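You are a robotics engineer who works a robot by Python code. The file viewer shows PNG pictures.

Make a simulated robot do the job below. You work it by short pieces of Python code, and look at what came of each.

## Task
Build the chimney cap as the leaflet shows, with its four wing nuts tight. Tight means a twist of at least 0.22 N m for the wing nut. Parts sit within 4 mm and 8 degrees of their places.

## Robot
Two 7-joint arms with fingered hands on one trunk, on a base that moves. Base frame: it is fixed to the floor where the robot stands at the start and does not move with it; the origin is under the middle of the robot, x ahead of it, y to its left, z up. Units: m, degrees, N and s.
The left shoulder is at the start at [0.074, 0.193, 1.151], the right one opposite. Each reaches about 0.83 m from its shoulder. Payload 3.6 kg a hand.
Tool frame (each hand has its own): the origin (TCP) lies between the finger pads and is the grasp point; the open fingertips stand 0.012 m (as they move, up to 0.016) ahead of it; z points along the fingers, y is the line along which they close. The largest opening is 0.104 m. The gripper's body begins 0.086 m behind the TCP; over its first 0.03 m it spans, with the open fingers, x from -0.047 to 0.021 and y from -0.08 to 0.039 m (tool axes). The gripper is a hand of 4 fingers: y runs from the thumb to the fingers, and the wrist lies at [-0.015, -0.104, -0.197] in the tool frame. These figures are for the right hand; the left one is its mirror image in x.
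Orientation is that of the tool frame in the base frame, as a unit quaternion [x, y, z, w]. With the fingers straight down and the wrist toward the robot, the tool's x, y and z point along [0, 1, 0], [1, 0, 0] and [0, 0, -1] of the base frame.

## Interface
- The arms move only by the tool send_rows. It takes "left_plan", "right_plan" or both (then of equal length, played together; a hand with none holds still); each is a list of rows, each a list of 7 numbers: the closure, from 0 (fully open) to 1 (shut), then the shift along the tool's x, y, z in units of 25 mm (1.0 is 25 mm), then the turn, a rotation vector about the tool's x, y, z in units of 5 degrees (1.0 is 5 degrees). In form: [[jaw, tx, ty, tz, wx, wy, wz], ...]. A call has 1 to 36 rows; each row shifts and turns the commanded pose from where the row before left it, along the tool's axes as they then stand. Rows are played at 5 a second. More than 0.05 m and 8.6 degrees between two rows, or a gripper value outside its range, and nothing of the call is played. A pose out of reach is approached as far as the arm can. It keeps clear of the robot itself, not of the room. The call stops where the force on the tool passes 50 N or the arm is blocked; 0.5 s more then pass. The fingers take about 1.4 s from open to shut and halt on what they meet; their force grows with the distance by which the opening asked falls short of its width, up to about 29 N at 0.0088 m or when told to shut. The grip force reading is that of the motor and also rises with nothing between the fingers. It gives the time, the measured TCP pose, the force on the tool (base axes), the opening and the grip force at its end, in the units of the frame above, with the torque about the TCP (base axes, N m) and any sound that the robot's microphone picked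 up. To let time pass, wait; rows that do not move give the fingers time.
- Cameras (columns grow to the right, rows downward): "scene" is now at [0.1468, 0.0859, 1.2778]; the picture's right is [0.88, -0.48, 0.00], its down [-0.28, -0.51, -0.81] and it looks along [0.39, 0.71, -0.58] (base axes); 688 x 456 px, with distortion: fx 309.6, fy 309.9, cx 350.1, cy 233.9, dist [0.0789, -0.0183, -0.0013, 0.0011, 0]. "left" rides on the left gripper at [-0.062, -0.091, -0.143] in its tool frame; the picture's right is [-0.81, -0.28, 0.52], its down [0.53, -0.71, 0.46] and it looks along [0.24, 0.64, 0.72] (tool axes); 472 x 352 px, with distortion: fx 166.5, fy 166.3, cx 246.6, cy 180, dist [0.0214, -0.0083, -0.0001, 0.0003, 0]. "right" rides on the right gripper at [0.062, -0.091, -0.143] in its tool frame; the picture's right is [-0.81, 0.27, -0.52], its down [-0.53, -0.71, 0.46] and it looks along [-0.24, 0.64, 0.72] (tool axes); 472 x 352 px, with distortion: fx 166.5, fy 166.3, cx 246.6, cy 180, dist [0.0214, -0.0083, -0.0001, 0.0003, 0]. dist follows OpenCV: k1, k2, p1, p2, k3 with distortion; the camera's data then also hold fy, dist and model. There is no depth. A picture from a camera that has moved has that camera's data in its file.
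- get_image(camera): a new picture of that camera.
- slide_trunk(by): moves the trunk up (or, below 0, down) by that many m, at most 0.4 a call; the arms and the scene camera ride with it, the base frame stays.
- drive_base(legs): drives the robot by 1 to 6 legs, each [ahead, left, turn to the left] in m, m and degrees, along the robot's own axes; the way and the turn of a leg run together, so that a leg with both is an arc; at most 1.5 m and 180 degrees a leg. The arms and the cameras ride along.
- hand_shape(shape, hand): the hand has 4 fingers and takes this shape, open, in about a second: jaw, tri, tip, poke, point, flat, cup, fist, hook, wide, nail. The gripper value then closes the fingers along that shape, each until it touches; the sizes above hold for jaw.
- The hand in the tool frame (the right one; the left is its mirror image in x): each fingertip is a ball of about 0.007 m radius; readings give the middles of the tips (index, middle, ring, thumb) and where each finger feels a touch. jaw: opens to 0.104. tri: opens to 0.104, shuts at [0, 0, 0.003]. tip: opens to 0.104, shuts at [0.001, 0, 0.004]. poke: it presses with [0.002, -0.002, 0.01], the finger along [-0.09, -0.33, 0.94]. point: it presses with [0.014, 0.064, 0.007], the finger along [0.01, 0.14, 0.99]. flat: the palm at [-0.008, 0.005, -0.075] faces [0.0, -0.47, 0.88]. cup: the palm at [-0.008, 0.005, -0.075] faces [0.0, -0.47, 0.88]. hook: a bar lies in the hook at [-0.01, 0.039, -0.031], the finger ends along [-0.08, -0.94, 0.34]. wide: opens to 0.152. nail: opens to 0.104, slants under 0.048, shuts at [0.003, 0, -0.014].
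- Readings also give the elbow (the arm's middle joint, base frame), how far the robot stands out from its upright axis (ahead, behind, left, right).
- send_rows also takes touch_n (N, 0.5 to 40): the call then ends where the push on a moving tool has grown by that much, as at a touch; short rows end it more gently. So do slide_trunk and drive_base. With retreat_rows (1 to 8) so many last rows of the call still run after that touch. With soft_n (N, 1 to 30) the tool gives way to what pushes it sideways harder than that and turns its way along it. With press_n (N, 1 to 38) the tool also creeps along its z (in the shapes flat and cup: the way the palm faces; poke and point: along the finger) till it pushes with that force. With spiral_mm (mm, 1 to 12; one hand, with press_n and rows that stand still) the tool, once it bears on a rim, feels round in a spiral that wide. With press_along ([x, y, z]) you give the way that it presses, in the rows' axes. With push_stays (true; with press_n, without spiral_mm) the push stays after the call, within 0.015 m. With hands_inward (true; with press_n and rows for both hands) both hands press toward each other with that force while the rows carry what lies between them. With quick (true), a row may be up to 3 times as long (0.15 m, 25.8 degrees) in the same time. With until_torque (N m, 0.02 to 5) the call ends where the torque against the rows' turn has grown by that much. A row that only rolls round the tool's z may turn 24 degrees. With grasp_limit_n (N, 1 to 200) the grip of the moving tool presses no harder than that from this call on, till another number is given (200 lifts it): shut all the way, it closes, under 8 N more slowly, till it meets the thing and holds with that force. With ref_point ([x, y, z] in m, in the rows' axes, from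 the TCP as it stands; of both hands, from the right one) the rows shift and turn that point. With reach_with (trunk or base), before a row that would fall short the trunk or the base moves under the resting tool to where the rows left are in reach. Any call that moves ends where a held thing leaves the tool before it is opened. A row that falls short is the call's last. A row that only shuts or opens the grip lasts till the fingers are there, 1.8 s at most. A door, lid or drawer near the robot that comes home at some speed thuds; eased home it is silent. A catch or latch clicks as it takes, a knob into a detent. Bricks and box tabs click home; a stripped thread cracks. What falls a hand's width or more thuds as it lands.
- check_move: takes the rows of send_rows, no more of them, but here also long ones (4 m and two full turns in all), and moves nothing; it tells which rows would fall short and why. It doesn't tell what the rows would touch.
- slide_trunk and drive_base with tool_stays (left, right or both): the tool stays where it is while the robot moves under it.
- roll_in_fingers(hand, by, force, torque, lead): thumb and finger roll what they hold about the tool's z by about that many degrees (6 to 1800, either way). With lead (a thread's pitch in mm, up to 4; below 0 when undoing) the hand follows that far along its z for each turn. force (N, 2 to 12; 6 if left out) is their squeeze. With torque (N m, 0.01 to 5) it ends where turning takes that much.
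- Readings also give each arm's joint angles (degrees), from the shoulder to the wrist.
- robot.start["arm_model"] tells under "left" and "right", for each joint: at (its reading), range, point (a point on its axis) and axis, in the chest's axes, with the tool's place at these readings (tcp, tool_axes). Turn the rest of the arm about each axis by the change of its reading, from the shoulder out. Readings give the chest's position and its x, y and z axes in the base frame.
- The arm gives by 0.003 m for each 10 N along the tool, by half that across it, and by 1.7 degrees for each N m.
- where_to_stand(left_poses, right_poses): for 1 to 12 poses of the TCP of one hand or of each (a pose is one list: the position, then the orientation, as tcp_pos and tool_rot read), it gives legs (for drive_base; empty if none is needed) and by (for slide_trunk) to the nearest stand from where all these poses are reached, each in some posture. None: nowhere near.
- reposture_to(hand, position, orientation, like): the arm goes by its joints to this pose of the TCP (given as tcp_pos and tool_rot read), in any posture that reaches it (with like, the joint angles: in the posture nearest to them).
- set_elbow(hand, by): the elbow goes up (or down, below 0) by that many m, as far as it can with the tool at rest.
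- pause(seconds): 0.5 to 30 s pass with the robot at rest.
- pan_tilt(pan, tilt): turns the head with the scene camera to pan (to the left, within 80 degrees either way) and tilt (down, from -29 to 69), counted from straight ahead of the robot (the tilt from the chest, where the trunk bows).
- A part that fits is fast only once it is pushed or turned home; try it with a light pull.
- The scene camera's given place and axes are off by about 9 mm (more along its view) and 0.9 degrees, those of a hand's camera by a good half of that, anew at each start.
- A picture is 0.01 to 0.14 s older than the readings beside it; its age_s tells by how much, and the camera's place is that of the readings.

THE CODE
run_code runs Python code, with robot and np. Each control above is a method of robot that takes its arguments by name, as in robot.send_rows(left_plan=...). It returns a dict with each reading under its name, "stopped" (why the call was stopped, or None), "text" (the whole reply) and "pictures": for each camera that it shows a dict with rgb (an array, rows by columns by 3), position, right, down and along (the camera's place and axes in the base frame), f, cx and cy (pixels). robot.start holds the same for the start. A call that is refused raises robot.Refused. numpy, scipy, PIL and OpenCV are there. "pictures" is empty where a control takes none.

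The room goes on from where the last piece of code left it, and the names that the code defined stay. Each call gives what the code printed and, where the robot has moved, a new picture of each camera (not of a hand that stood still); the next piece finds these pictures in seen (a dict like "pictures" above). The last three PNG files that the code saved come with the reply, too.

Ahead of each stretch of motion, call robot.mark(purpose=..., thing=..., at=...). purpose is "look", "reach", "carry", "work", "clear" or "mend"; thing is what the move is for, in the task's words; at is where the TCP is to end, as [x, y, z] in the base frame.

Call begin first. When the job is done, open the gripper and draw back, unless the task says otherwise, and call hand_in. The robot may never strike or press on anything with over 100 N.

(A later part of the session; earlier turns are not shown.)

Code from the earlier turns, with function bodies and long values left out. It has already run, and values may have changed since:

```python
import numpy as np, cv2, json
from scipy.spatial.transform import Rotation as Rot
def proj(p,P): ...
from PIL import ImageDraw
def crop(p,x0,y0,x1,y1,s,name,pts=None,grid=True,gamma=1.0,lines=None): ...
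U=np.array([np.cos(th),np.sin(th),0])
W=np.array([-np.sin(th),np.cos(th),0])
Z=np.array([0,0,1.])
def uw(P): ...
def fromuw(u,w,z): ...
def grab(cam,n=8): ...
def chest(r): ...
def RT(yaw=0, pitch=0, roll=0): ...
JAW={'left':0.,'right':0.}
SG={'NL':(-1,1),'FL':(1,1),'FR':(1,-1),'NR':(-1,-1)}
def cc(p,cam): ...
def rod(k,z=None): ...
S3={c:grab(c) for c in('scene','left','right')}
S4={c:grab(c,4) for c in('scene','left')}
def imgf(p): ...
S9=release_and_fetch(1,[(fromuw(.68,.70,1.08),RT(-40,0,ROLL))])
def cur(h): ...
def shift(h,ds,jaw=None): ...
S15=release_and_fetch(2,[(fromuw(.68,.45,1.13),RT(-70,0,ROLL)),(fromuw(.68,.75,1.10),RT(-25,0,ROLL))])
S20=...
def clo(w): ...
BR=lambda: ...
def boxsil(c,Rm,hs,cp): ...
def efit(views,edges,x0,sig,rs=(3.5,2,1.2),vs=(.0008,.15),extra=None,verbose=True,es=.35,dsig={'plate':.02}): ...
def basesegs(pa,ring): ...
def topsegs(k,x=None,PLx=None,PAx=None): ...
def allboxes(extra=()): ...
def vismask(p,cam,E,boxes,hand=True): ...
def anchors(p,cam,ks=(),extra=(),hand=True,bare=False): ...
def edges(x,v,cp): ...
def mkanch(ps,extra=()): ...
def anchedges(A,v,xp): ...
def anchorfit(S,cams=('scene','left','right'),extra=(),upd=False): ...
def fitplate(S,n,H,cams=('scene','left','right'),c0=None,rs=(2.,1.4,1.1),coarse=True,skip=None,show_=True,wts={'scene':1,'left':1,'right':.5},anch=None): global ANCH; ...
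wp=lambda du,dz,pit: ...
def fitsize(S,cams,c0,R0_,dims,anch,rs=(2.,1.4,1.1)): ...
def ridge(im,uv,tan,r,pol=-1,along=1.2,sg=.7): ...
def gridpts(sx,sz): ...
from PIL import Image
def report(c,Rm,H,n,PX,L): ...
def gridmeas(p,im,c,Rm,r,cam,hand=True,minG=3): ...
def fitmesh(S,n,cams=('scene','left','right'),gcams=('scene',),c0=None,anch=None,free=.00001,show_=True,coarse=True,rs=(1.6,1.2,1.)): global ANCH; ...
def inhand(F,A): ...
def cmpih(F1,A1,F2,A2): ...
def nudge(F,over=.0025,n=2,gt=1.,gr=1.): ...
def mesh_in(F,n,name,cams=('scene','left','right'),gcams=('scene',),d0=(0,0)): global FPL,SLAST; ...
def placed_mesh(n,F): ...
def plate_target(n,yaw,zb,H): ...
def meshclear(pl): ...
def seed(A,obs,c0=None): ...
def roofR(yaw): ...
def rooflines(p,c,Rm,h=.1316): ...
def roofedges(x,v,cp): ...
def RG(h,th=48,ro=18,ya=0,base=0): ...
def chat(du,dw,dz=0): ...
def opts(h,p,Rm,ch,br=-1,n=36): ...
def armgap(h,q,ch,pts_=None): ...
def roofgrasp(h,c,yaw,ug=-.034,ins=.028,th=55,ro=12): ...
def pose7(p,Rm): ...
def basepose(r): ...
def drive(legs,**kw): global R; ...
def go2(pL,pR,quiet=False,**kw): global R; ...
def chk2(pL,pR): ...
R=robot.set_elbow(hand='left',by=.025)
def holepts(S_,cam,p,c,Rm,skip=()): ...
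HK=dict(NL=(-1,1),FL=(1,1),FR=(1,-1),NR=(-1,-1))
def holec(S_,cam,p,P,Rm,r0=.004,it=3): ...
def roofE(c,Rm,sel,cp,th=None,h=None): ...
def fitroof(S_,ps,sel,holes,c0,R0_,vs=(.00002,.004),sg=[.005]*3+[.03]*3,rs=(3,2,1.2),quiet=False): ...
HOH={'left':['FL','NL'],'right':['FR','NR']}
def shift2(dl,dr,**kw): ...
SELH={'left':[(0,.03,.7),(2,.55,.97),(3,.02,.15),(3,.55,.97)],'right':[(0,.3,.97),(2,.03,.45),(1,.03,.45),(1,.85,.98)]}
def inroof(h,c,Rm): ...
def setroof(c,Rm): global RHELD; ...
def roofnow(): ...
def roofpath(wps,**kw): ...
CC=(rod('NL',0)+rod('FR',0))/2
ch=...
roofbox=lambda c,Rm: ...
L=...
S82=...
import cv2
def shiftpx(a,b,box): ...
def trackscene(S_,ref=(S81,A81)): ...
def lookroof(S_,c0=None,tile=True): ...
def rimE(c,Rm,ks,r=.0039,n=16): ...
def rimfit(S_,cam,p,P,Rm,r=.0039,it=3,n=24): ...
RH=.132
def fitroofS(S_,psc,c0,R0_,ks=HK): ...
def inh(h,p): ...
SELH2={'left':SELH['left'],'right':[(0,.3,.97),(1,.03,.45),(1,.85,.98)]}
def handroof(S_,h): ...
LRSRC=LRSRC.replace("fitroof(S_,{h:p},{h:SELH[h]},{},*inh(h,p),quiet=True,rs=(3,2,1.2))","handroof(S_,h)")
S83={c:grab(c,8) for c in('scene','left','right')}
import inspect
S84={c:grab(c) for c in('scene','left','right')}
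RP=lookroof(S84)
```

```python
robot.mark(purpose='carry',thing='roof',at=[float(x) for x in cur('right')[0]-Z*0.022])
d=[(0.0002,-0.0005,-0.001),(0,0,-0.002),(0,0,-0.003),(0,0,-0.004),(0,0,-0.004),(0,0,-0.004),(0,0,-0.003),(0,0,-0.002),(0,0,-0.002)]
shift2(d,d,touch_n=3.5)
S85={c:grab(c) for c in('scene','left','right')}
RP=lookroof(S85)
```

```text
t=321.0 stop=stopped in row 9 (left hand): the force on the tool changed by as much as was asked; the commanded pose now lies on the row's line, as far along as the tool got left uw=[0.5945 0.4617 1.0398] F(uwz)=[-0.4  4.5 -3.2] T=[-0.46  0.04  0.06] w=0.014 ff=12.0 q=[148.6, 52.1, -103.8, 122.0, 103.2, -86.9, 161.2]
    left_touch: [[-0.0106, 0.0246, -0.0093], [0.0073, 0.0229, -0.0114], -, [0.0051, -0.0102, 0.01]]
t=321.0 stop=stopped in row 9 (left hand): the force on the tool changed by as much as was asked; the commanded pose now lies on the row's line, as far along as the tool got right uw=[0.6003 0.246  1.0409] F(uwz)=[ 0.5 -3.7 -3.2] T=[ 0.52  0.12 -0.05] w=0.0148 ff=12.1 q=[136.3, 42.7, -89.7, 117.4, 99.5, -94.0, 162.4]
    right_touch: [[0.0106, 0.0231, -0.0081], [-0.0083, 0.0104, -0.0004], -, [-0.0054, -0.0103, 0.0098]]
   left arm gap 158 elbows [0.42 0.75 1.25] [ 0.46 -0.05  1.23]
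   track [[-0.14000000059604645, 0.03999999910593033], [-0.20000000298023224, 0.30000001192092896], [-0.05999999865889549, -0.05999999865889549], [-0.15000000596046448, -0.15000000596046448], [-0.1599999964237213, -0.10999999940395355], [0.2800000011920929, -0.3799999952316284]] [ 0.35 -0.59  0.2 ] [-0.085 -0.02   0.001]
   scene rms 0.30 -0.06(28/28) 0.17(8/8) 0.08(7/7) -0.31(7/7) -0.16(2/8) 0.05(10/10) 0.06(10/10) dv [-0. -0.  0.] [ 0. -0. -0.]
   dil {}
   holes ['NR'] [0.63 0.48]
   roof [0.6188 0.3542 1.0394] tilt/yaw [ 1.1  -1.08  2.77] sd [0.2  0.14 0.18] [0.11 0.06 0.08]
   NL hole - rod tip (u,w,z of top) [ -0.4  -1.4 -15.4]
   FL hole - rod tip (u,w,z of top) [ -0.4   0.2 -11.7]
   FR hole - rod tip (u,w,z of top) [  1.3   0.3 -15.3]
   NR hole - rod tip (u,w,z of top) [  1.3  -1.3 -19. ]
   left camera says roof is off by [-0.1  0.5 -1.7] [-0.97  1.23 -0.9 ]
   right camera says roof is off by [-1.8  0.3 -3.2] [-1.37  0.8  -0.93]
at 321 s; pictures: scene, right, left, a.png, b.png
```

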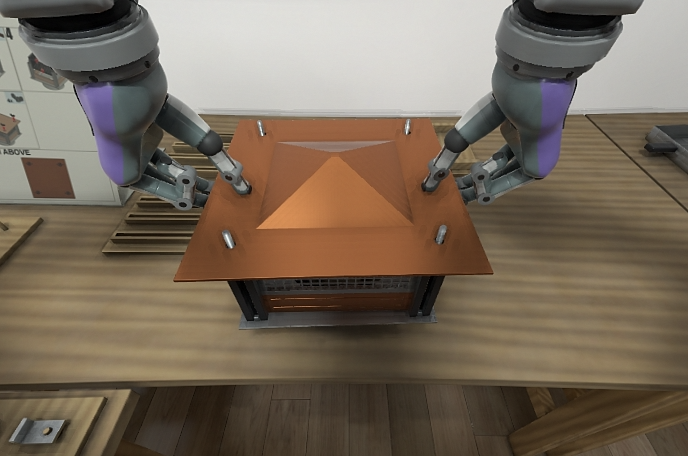

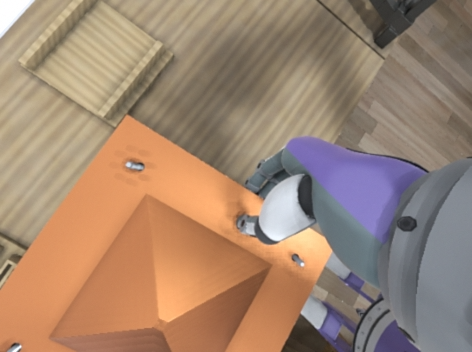

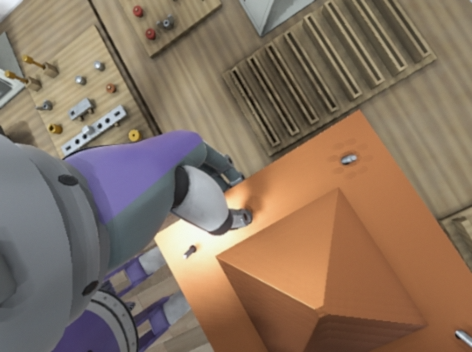

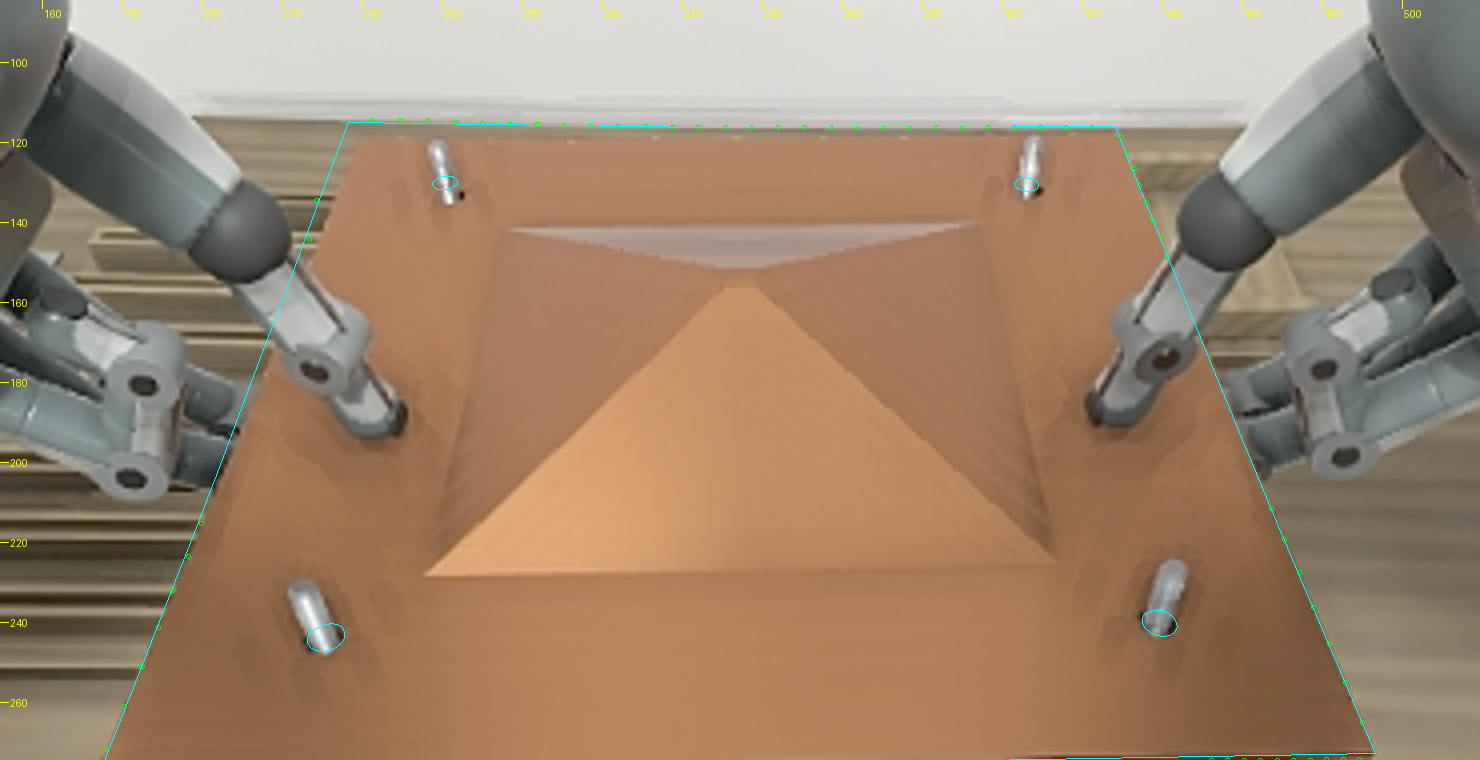

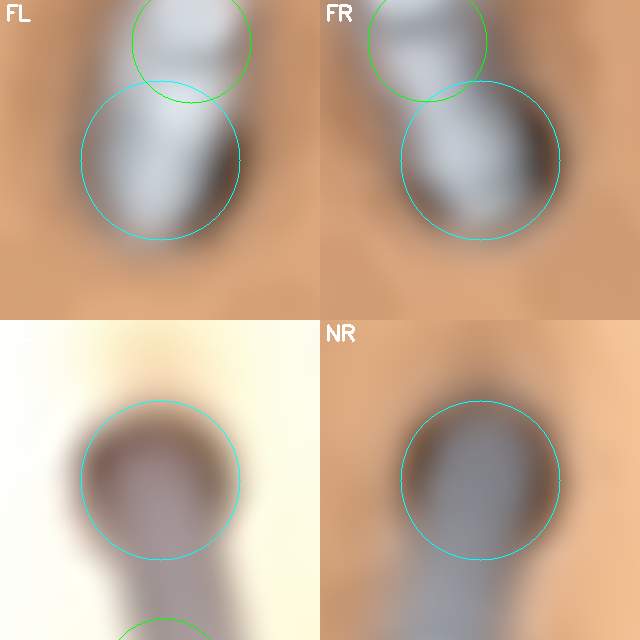

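```python
tc=fromuw(0.61,0.97,0.865)
for i in range(86):
    S=globals()['S%d'%i]
    if not isinstance(S,dict): continue
    for c,p in S.items():
        if not(isinstance(p,dict) and 'position' in p): continue
        d=tc-np.array(p['position']);D=np.linalg.norm(d);cs=d@np.array(p['along'])/D
        if cs>0.6 and D<(0.42 if c!='scene' else 0.75): print(i,c,round(D,3),round(np.degrees(np.arccos(cs))),uw(np.array(p['position'])).round(3),'f32' in p)
```

```text
3 left 0.344 41 [0.613 0.72  1.1  ] True
4 left 0.276 41 [0.614 0.76  1.043] True
5 left 0.276 41 [0.614 0.76  1.043] True
9 left 0.226 43 [0.611 0.828 1.042] True
15 left 0.197 49 [0.611 0.891 1.046] True
at 321 s; pictures: none, as the robot has not moved
```

```python
WASH=[fromuw(0.5628,w,0.870) for w in(0.896,0.961,1.027,1.092)]
NUT=[fromuw(a,b,0.87) for a,b in((0.6067,0.8921),(0.6528,0.9443),(0.660,1.0069),(0.620,1.0523))]
for nm,S in(('a.png',S15),('b.png',S9),('c.png',S20)):
    p=S['left'];uv=proj(p,np.array(WASH+NUT));print(uv.round(),uw(np.array(p['position'])))
    lo=uv.min(0)-30;hi=uv.max(0)+30
    crop(p,lo[0],lo[1],hi[0],hi[1],6,nm,pts=uv)
```

```text
[[343. 208.]
 [500. 349.]
 [399. 361.]
 [340. 364.]
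 [565. 213.]
 [397. 204.]
 [338. 234.]
 [332. 289.]] [0.6114 0.8909 1.0457]
[[504. 350.]
 [401. 362.]
 [340. 365.]
 [303. 367.]
 [439. 267.]
 [340. 240.]
 [303. 258.]
 [298. 303.]] [0.6113 0.8284 1.0416]
[[-2968850.   -79892.]
 [     288.      192.]
 [     499.      352.]
 [     399.      363.]
 [   -2727.      659.]
 [     498.      137.]
 [     393.      196.]
 [     384.      267.]] [0.6117 0.9551 1.0436]
at 321 s; pictures: a.png, b.png
```

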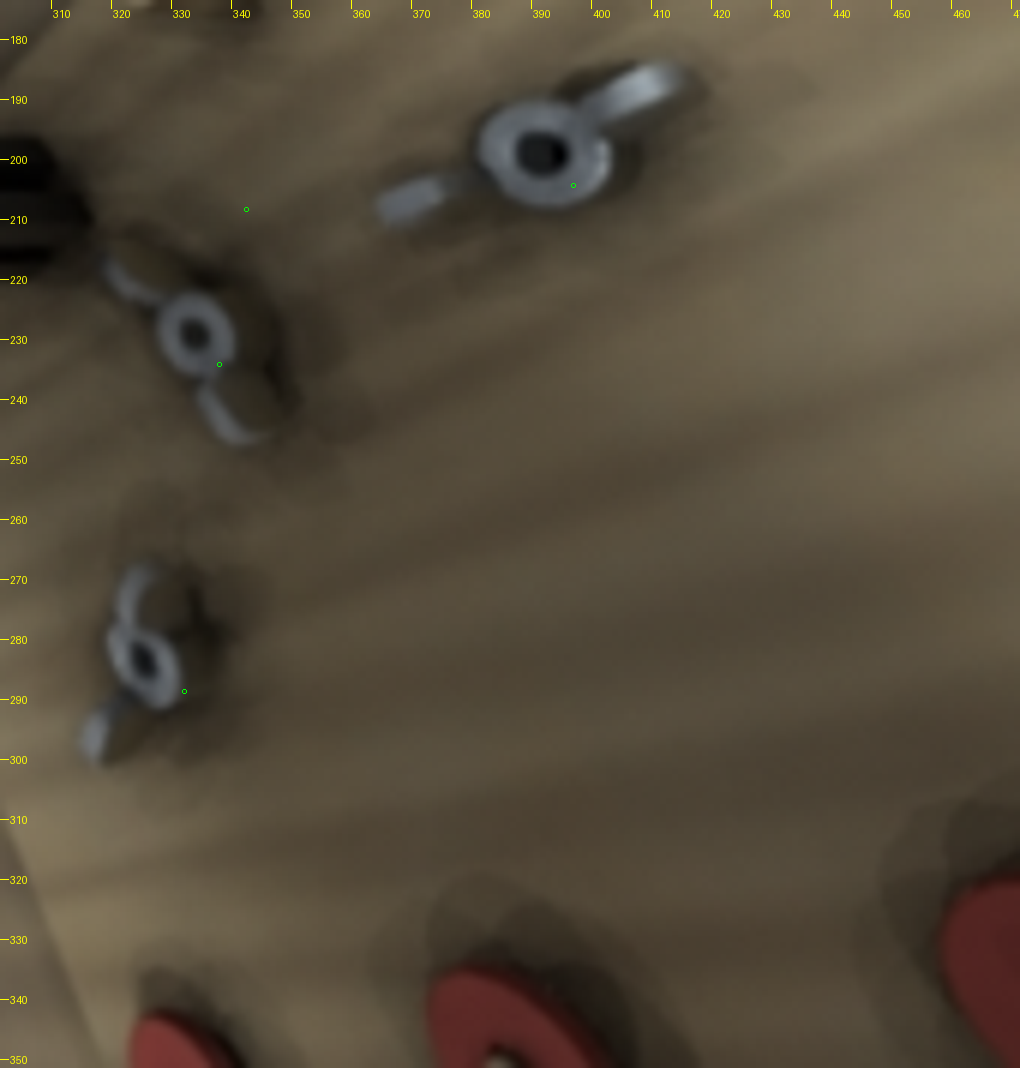

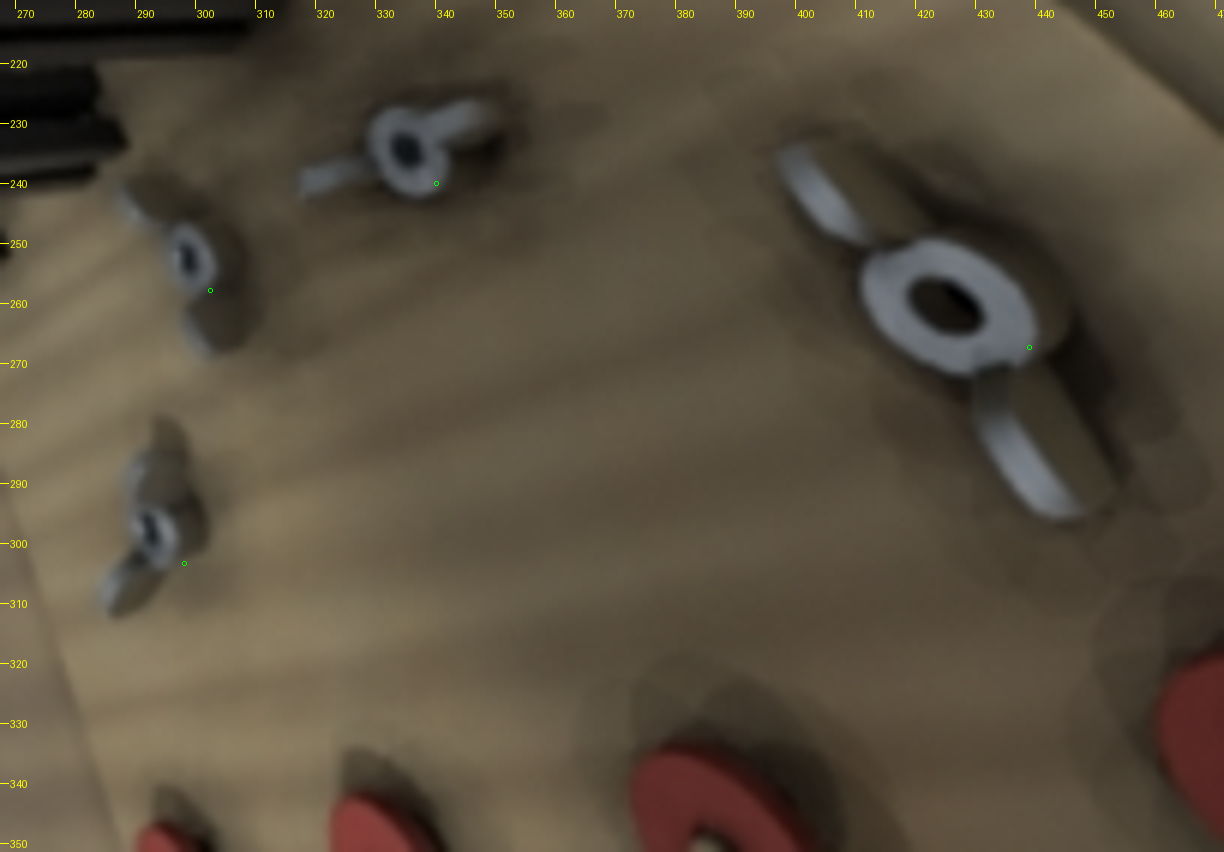

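```python
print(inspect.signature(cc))
for nm,S in(('a.png',S3),('b.png',S4)):
    p=cc(S['left'],'left');uv=proj(p,np.array(WASH+NUT));print(uv.round(),uw(np.array(p['position'])))
    lo=uv.min(0)-25;hi=uv.max(0)+25
    crop(p,lo[0],lo[1],hi[0],hi[1],8,nm,pts=uv,gamma=.7)
p=cc(S20['left'],'left');crop(p,300,100,472,352,5,'c.png',pts=proj(p,np.array(WASH[2:]+NUT[1:])),gamma=.7)
```

```text
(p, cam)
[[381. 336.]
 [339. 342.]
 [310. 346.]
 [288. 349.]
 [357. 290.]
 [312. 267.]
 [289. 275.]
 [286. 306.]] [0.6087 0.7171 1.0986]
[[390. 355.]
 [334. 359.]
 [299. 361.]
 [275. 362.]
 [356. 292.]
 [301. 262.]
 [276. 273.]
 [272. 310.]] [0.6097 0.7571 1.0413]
at 321 s; pictures: a.png, b.png, c.png
```

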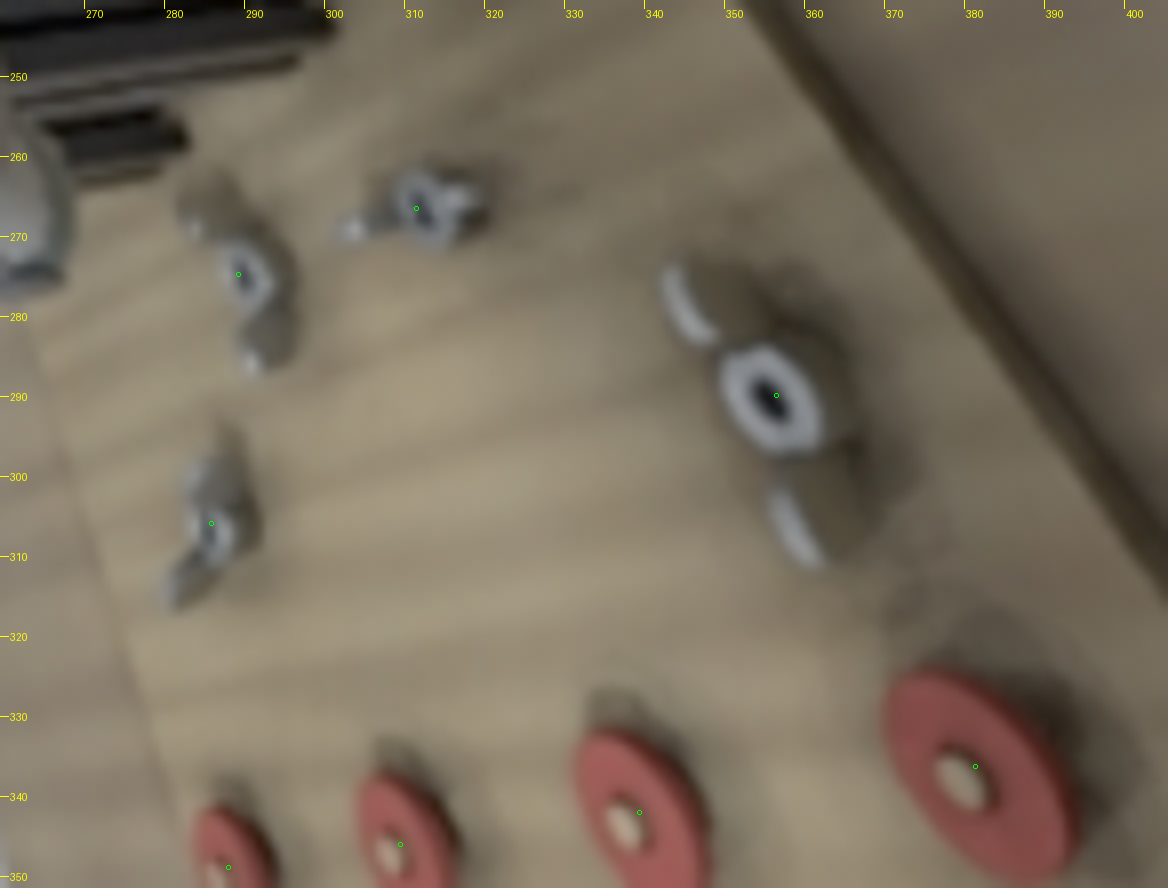

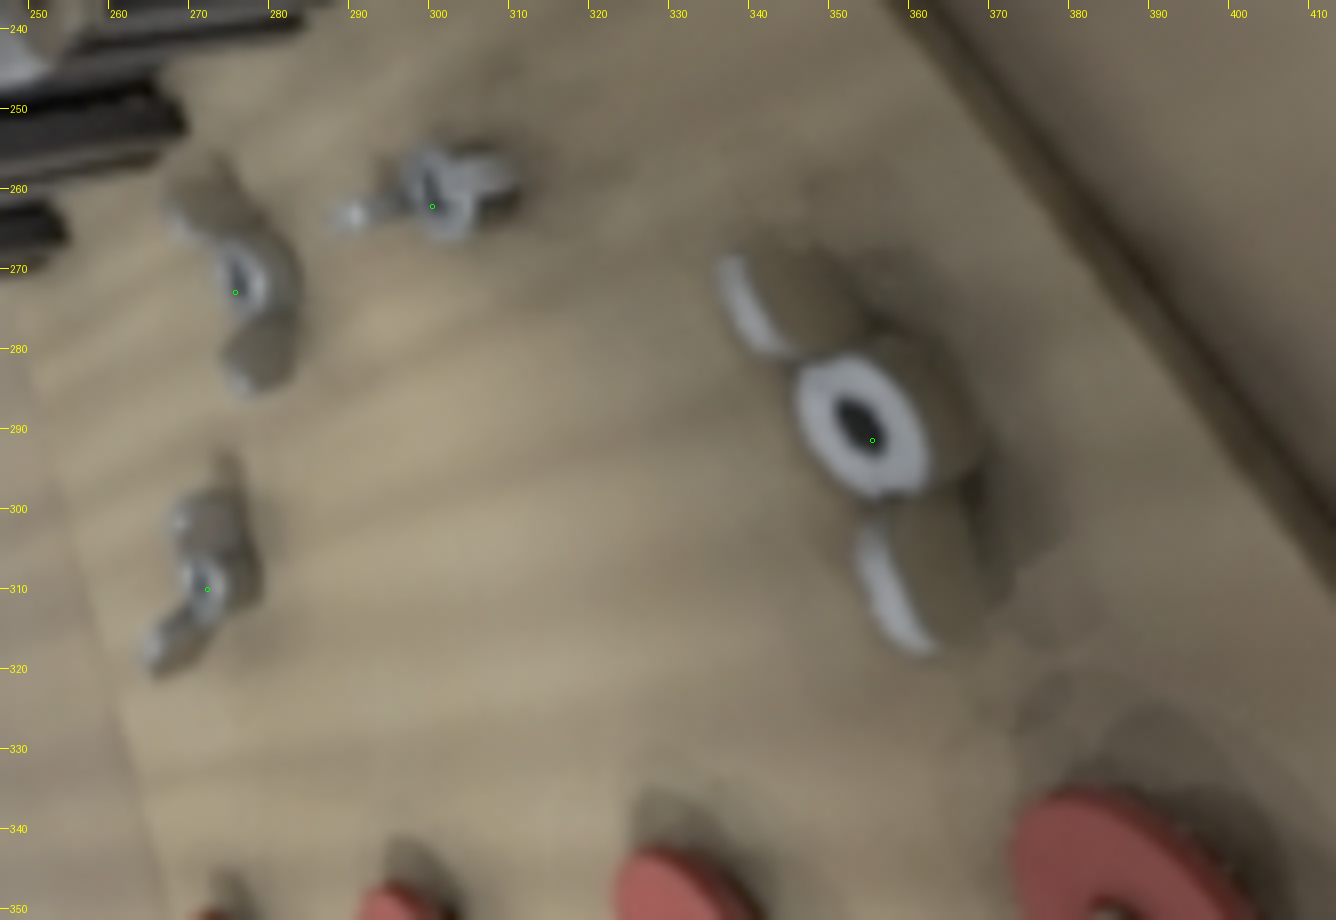

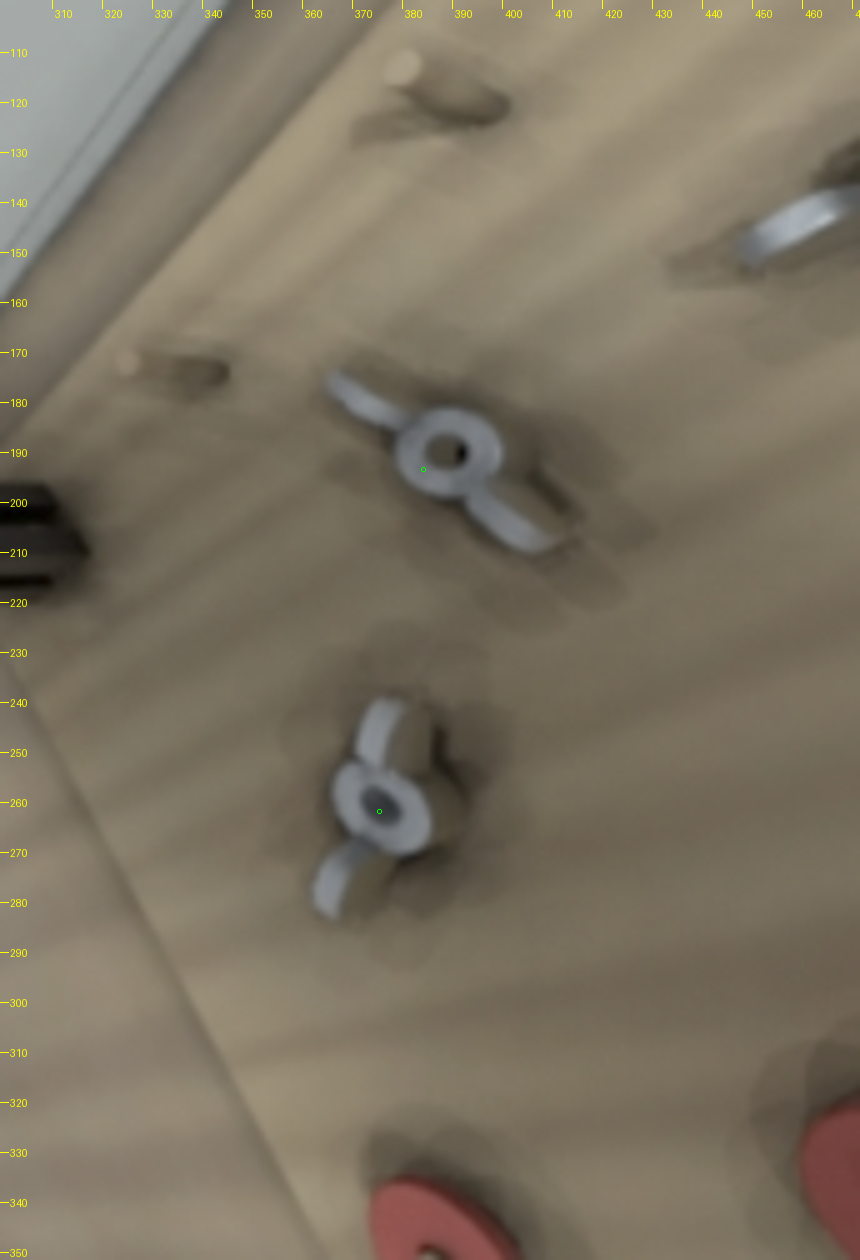

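```python
def rect(p,c,half=0.025,n=300,gamma=.7,ex=None,ey=None):
    ex=-W if ex is None else ex;ey=-U if ey is None else ey
    g=np.linspace(-half,half,n);A,B=np.meshgrid(g,g);P=c+A[...,None]*ex+B[...,None]*ey
    uv=proj(p,P.reshape(-1,3)).reshape(n,n,2).astype(np.float32)
    a=cv2.remap(imgf(p).astype(np.float32),uv[...,0],uv[...,1],cv2.INTER_CUBIC)
    I=Image.fromarray((255*np.clip(a/255,0,1)**gamma).astype(np.uint8));D=ImageDraw.Draw(I)
    for t in np.arange(-half,half+1e-9,.005):
        x=(t+half)/(2*half)*(n-1);L=10 if abs(t)<1e-6 else 4
        D.line([x,0,x,L],fill=(255,255,0));D.line([0,x,L,x],fill=(255,255,0))
    D.point([(n/2-.5,n/2-.5)],fill=(0,255,0));D.ellipse([n/2-2,n/2-2,n/2+1,n/2+1],outline=(0,255,0))
    return I
def grid(rows,fn):
    Wd=max(sum(i.width for i in r) for r in rows);H=sum(max(i.height for i in r) for r in rows);M=Image.new('RGB',(Wd,H));y=0
    for r in rows:
        x=0
        for i in r: M.paste(i,(x,y));x+=i.width
        y+=max(i.height for i in r)
    M.save(fn)
VS=[cc(S['left'],'left') for S in(S3,S4,S9,S15,S20)]
grid([[rect(p,c) for p in VS] for c in NUT],'a.png')
grid([[rect(p,c) for p in VS] for c in WASH],'b.png')
```

```text
at 321 s; pictures: a.png, b.png
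```

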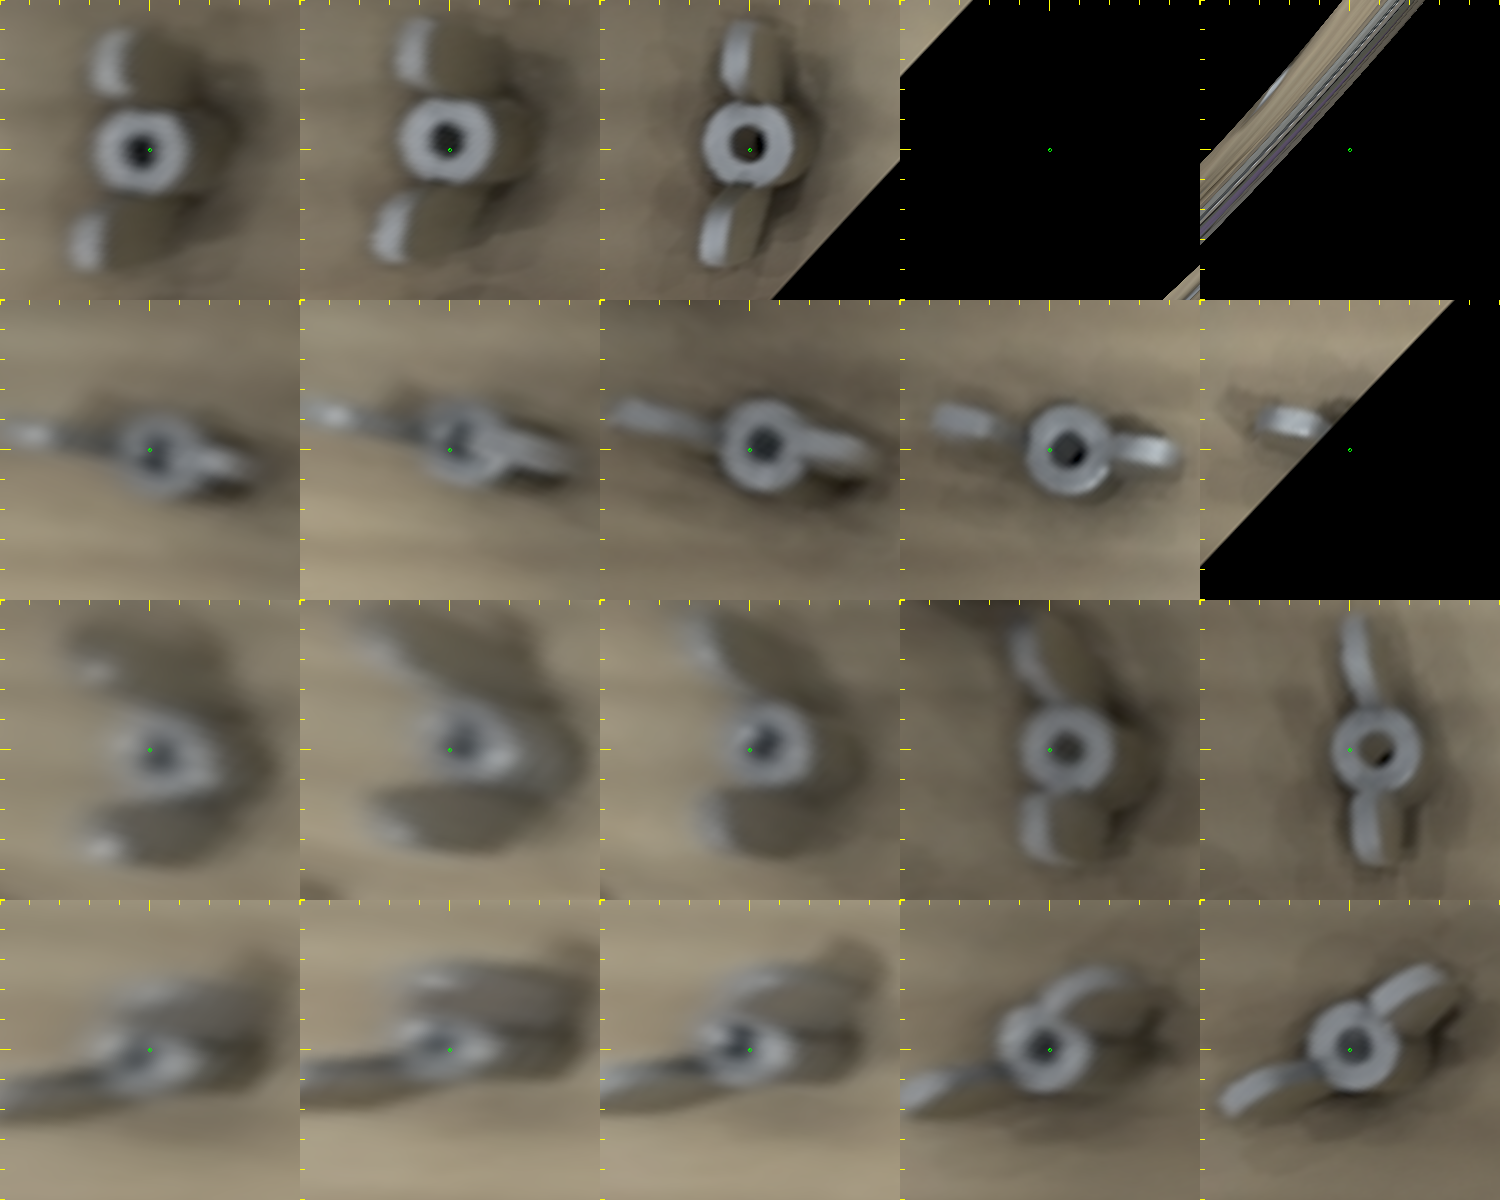

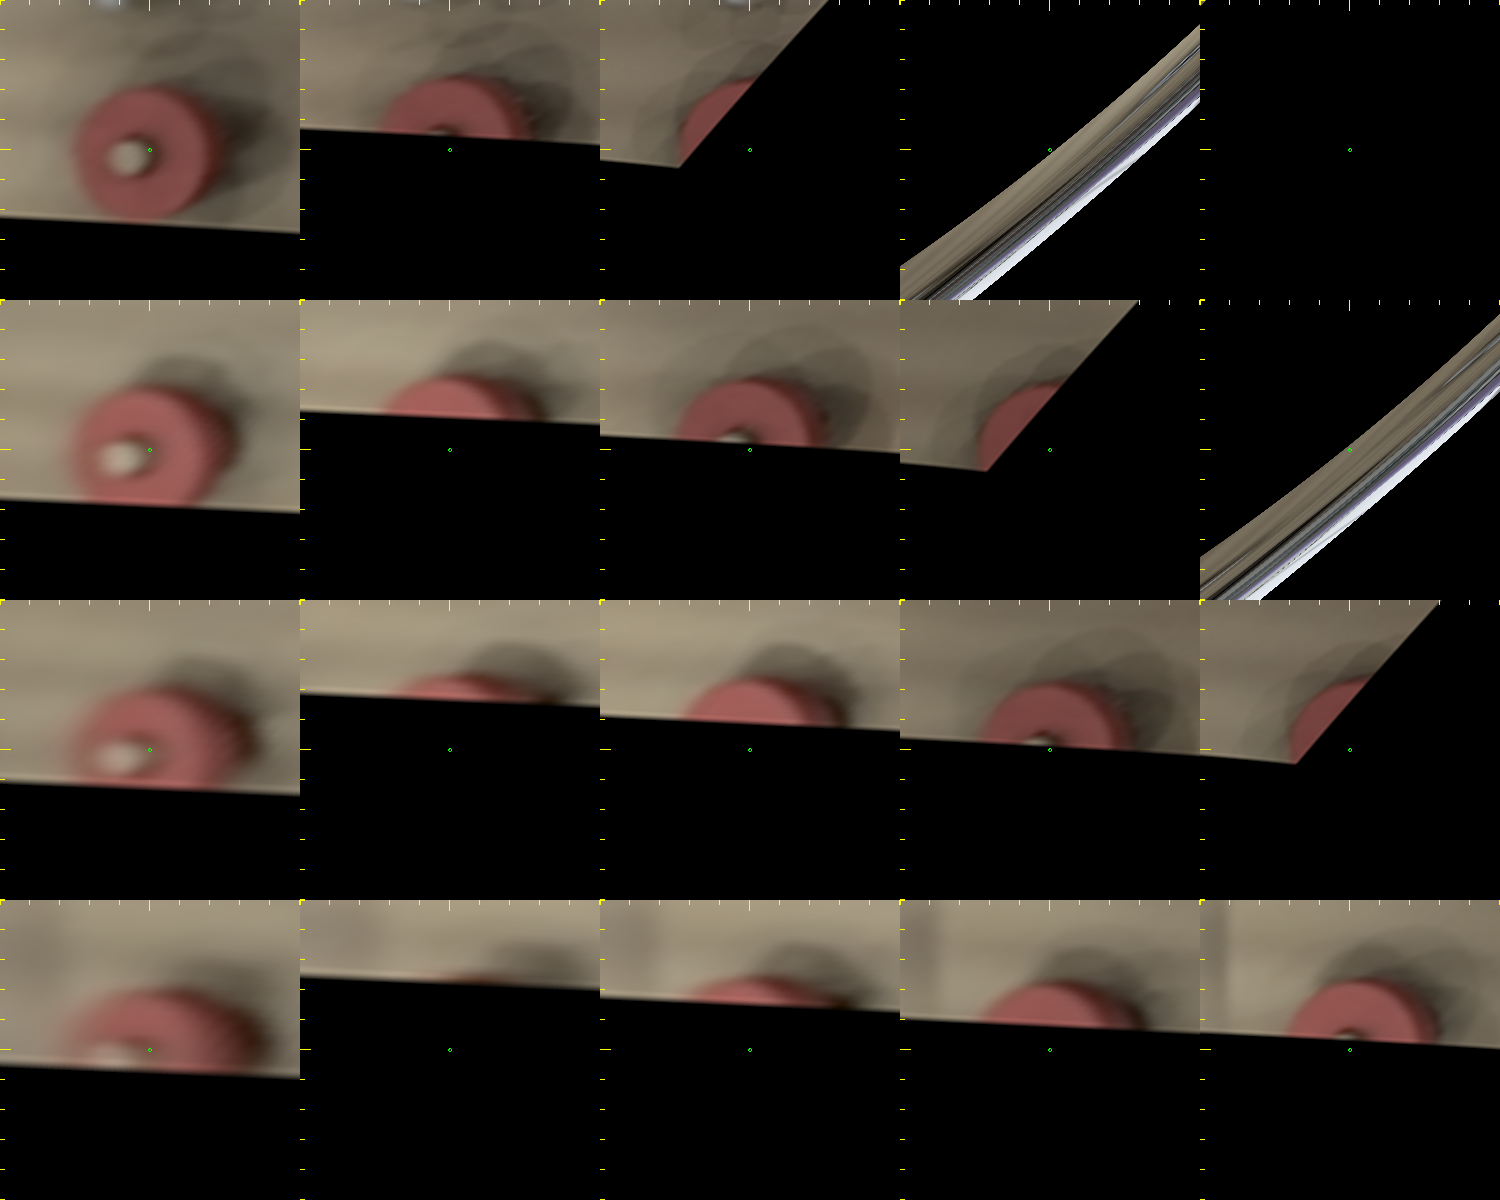

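```python
JO=clo(.031);print(JO,JAW)
robot.mark(purpose='clear',thing='roof',at=[float(x) for x in cur('right')[0]-W*0.06])
def rel(h,s):
    return shift(h,[(0,0,-0.0012)],1)+shift(h,[(0,0,0)],JO)+shift(h,[(0,s*.003,-0.0005),(0,s*.008,0),(0,s*.014,0),(0,s*.018,0),(0,s*.012,0)],JO)
go2(rel('left',1),rel('right',-1))
S86={c:grab(c) for c in('scene','left','right')}
print(R['left_fingertips'] if 'left_fingertips' in R else [k for k in R])
```

```text
0.6966731898238747 {'left': 1.0, 'right': 1.0}
t=323.5 stop=None left uw=[0.5948 0.5146 1.039 ] F(uwz)=[-0.7 -0.4  0. ] T=[-0.02 -0.05 -0.01] w=0.0318 ff=0.0 q=[148.5, 60.7, -103.9, 122.1, 101.1, -90.3, 152.6]
t=323.5 stop=None right uw=[0.5996 0.1924 1.0395] F(uwz)=[-1.  -0.3 -0.6] T=[-0.01  0.03 -0.03] w=0.0333 ff=0.0 q=[135.8, 51.5, -89.3, 119.4, 97.9, -96.1, 155.5]
   left arm gap 174 elbows [0.38 0.78 1.24] [ 0.42 -0.09  1.22]
[[-0.0088, 0.0228, 0.0041], [0.0079, 0.0224, 0.0039], [0.0253, -0.0076, -0.0549], [0.0007, -0.024, 0.0031]]
at 324 s; pictures: scene, right, left
```

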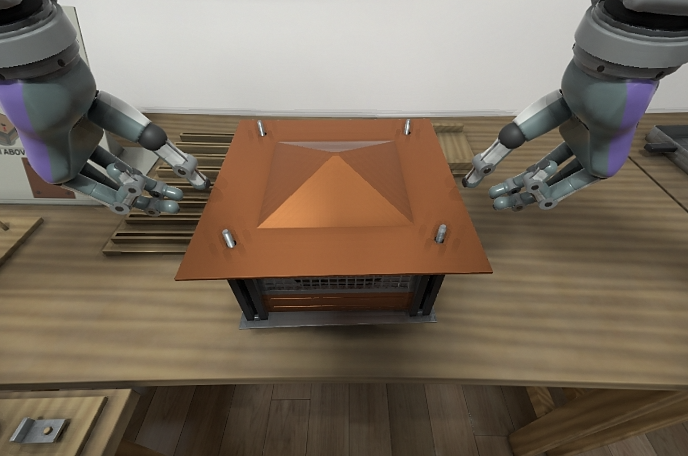

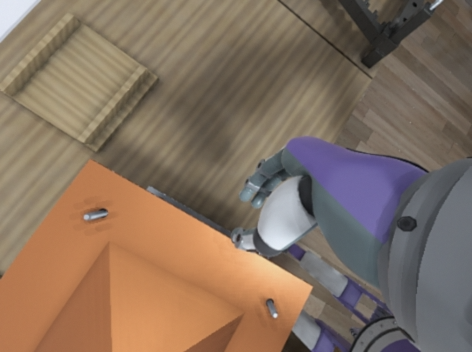

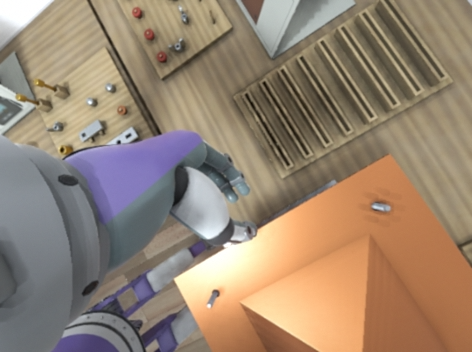

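```python
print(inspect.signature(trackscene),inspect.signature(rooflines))
ps=trackscene(S86);print(type(ps))
ps=ps if isinstance(ps,dict) else ps[0]
def sq(c,Rm,h): return np.array([c+Rm@np.array([a*h,b*h,0]) for a,b in((-1,-1),(-1,1),(1,1),(1,-1),(-1,-1))])
def circ(c,r,n=24,Rm=np.eye(3)): t=np.linspace(0,2*np.pi,n+1);return c+(np.c_[np.cos(t),np.sin(t),0*t]*r)@Rm.T
ZR=1.0367
q_=sq(CC+Z*ZR,BR(),RH)
L=[proj(ps,np.linspace(a,b,12)) for a,b in zip(q_[:-1],q_[1:])]+[proj(ps,circ(rod(k,1.0548),.003)) for k in SG]+[proj(ps,circ(rod(k,ZR),.00415)) for k in SG]
crop(ps,165,100,505,300,4,'a.png',lines=L)
ch=chest(R)
for yaw in(30,45,60,75):
    print('yaw',yaw)
    for c in(WASH[0],WASH[3]): opts('left',c+Z*.001,RT(yaw),ch,n=24)
```

```text
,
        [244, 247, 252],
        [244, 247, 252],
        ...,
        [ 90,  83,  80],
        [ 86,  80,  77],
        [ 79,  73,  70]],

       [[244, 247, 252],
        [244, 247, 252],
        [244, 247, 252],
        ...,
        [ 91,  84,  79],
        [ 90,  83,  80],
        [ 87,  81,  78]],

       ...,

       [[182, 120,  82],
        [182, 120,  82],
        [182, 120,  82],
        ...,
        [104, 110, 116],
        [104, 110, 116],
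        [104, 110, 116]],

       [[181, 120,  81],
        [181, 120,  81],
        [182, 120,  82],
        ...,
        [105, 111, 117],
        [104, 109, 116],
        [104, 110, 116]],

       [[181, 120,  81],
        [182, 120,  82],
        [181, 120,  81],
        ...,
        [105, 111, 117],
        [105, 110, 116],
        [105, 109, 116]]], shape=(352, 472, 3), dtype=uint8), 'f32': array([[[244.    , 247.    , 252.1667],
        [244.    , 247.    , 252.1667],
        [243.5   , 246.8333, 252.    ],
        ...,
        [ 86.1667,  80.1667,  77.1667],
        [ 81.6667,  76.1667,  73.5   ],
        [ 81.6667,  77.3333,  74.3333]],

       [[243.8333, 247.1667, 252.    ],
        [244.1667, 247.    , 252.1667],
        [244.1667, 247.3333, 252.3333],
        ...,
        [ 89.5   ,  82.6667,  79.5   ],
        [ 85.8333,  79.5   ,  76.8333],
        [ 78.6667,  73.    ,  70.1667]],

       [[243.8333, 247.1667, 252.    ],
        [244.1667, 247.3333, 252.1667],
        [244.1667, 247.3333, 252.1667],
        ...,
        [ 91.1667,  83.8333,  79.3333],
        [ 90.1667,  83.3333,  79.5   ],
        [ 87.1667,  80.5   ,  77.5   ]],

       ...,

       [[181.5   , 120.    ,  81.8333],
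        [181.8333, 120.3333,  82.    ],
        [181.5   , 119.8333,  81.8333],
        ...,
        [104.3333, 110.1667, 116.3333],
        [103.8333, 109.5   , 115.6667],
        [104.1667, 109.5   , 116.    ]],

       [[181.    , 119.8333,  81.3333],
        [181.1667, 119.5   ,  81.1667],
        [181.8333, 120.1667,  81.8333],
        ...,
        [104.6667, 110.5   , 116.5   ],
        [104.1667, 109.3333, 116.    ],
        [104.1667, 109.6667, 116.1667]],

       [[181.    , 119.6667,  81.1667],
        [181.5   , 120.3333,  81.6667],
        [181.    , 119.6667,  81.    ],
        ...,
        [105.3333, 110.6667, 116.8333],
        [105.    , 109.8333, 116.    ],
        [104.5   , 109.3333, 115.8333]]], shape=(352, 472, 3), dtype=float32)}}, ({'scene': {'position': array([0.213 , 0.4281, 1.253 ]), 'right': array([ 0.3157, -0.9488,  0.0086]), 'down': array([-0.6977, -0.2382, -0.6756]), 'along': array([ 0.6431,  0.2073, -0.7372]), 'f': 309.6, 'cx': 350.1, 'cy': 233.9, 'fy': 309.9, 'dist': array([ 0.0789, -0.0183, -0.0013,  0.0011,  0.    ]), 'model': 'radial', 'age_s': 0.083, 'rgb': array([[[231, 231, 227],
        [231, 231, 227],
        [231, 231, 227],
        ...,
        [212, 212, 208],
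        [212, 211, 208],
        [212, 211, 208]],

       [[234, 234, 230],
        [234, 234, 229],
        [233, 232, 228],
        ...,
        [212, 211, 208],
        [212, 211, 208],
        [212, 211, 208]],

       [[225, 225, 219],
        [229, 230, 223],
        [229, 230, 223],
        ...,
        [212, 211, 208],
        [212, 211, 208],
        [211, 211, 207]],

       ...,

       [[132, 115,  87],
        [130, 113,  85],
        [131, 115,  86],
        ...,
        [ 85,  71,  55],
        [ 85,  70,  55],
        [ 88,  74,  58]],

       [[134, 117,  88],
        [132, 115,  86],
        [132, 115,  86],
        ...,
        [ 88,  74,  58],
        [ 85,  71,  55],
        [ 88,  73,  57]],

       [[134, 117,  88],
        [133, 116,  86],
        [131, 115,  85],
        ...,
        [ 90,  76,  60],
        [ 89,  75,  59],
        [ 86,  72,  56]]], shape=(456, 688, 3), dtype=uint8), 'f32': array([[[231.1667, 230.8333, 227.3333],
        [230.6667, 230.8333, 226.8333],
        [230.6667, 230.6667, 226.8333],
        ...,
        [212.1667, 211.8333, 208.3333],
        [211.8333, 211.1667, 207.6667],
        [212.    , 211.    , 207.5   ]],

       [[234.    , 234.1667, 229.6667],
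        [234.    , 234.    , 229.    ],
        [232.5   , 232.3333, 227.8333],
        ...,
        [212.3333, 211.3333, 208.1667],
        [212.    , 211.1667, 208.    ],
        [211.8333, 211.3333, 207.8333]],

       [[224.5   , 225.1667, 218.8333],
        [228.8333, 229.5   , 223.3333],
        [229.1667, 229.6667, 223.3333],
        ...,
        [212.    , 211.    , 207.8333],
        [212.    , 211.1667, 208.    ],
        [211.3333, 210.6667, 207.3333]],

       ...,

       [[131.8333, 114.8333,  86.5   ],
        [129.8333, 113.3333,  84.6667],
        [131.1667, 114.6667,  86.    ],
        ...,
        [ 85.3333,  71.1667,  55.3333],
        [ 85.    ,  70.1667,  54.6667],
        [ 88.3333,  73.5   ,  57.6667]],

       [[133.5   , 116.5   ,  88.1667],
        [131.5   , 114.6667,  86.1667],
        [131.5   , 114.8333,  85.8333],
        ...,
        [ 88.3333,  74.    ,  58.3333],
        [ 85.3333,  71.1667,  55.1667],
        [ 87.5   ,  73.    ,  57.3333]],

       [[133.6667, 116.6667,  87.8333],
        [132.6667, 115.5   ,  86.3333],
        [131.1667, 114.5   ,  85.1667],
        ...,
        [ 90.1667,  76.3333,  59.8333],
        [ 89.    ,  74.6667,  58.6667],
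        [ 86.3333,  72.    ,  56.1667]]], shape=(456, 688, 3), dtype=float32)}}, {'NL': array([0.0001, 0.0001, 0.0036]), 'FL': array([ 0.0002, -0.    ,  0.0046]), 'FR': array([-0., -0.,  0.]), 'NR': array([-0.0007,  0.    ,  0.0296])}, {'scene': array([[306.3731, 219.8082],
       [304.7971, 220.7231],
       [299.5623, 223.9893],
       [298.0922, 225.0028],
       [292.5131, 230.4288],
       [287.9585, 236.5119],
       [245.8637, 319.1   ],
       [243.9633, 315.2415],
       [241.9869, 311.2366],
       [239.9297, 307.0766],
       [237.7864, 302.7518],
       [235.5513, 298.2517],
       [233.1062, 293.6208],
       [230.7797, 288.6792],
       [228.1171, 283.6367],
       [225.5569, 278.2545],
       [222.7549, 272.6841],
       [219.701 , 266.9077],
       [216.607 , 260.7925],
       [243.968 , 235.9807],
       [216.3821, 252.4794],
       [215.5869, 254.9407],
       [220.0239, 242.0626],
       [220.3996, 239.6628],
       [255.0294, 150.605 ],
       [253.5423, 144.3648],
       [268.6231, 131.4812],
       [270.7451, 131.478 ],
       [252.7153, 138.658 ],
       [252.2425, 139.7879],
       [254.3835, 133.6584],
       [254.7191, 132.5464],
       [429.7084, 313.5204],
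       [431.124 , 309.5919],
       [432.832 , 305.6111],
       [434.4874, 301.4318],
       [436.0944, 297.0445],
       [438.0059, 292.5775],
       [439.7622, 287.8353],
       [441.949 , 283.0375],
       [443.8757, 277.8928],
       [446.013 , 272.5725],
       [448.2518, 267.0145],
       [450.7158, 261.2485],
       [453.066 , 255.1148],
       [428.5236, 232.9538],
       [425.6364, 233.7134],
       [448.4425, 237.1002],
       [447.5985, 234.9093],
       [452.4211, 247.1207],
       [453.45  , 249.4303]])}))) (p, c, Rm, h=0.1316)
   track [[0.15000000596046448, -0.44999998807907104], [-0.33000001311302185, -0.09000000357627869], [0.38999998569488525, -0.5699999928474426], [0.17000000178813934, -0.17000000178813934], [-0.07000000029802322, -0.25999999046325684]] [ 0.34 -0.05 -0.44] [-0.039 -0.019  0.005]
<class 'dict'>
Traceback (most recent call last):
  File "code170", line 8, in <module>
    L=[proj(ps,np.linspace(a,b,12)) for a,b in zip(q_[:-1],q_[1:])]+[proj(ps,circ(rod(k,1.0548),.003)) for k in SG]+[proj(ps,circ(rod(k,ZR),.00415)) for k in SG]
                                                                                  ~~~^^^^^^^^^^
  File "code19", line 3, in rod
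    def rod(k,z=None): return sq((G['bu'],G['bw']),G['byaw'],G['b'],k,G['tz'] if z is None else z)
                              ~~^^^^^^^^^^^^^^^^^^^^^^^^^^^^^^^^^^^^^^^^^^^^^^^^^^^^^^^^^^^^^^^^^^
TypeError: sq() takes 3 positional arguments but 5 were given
at 324 s; pictures: none, as the robot has not moved
```

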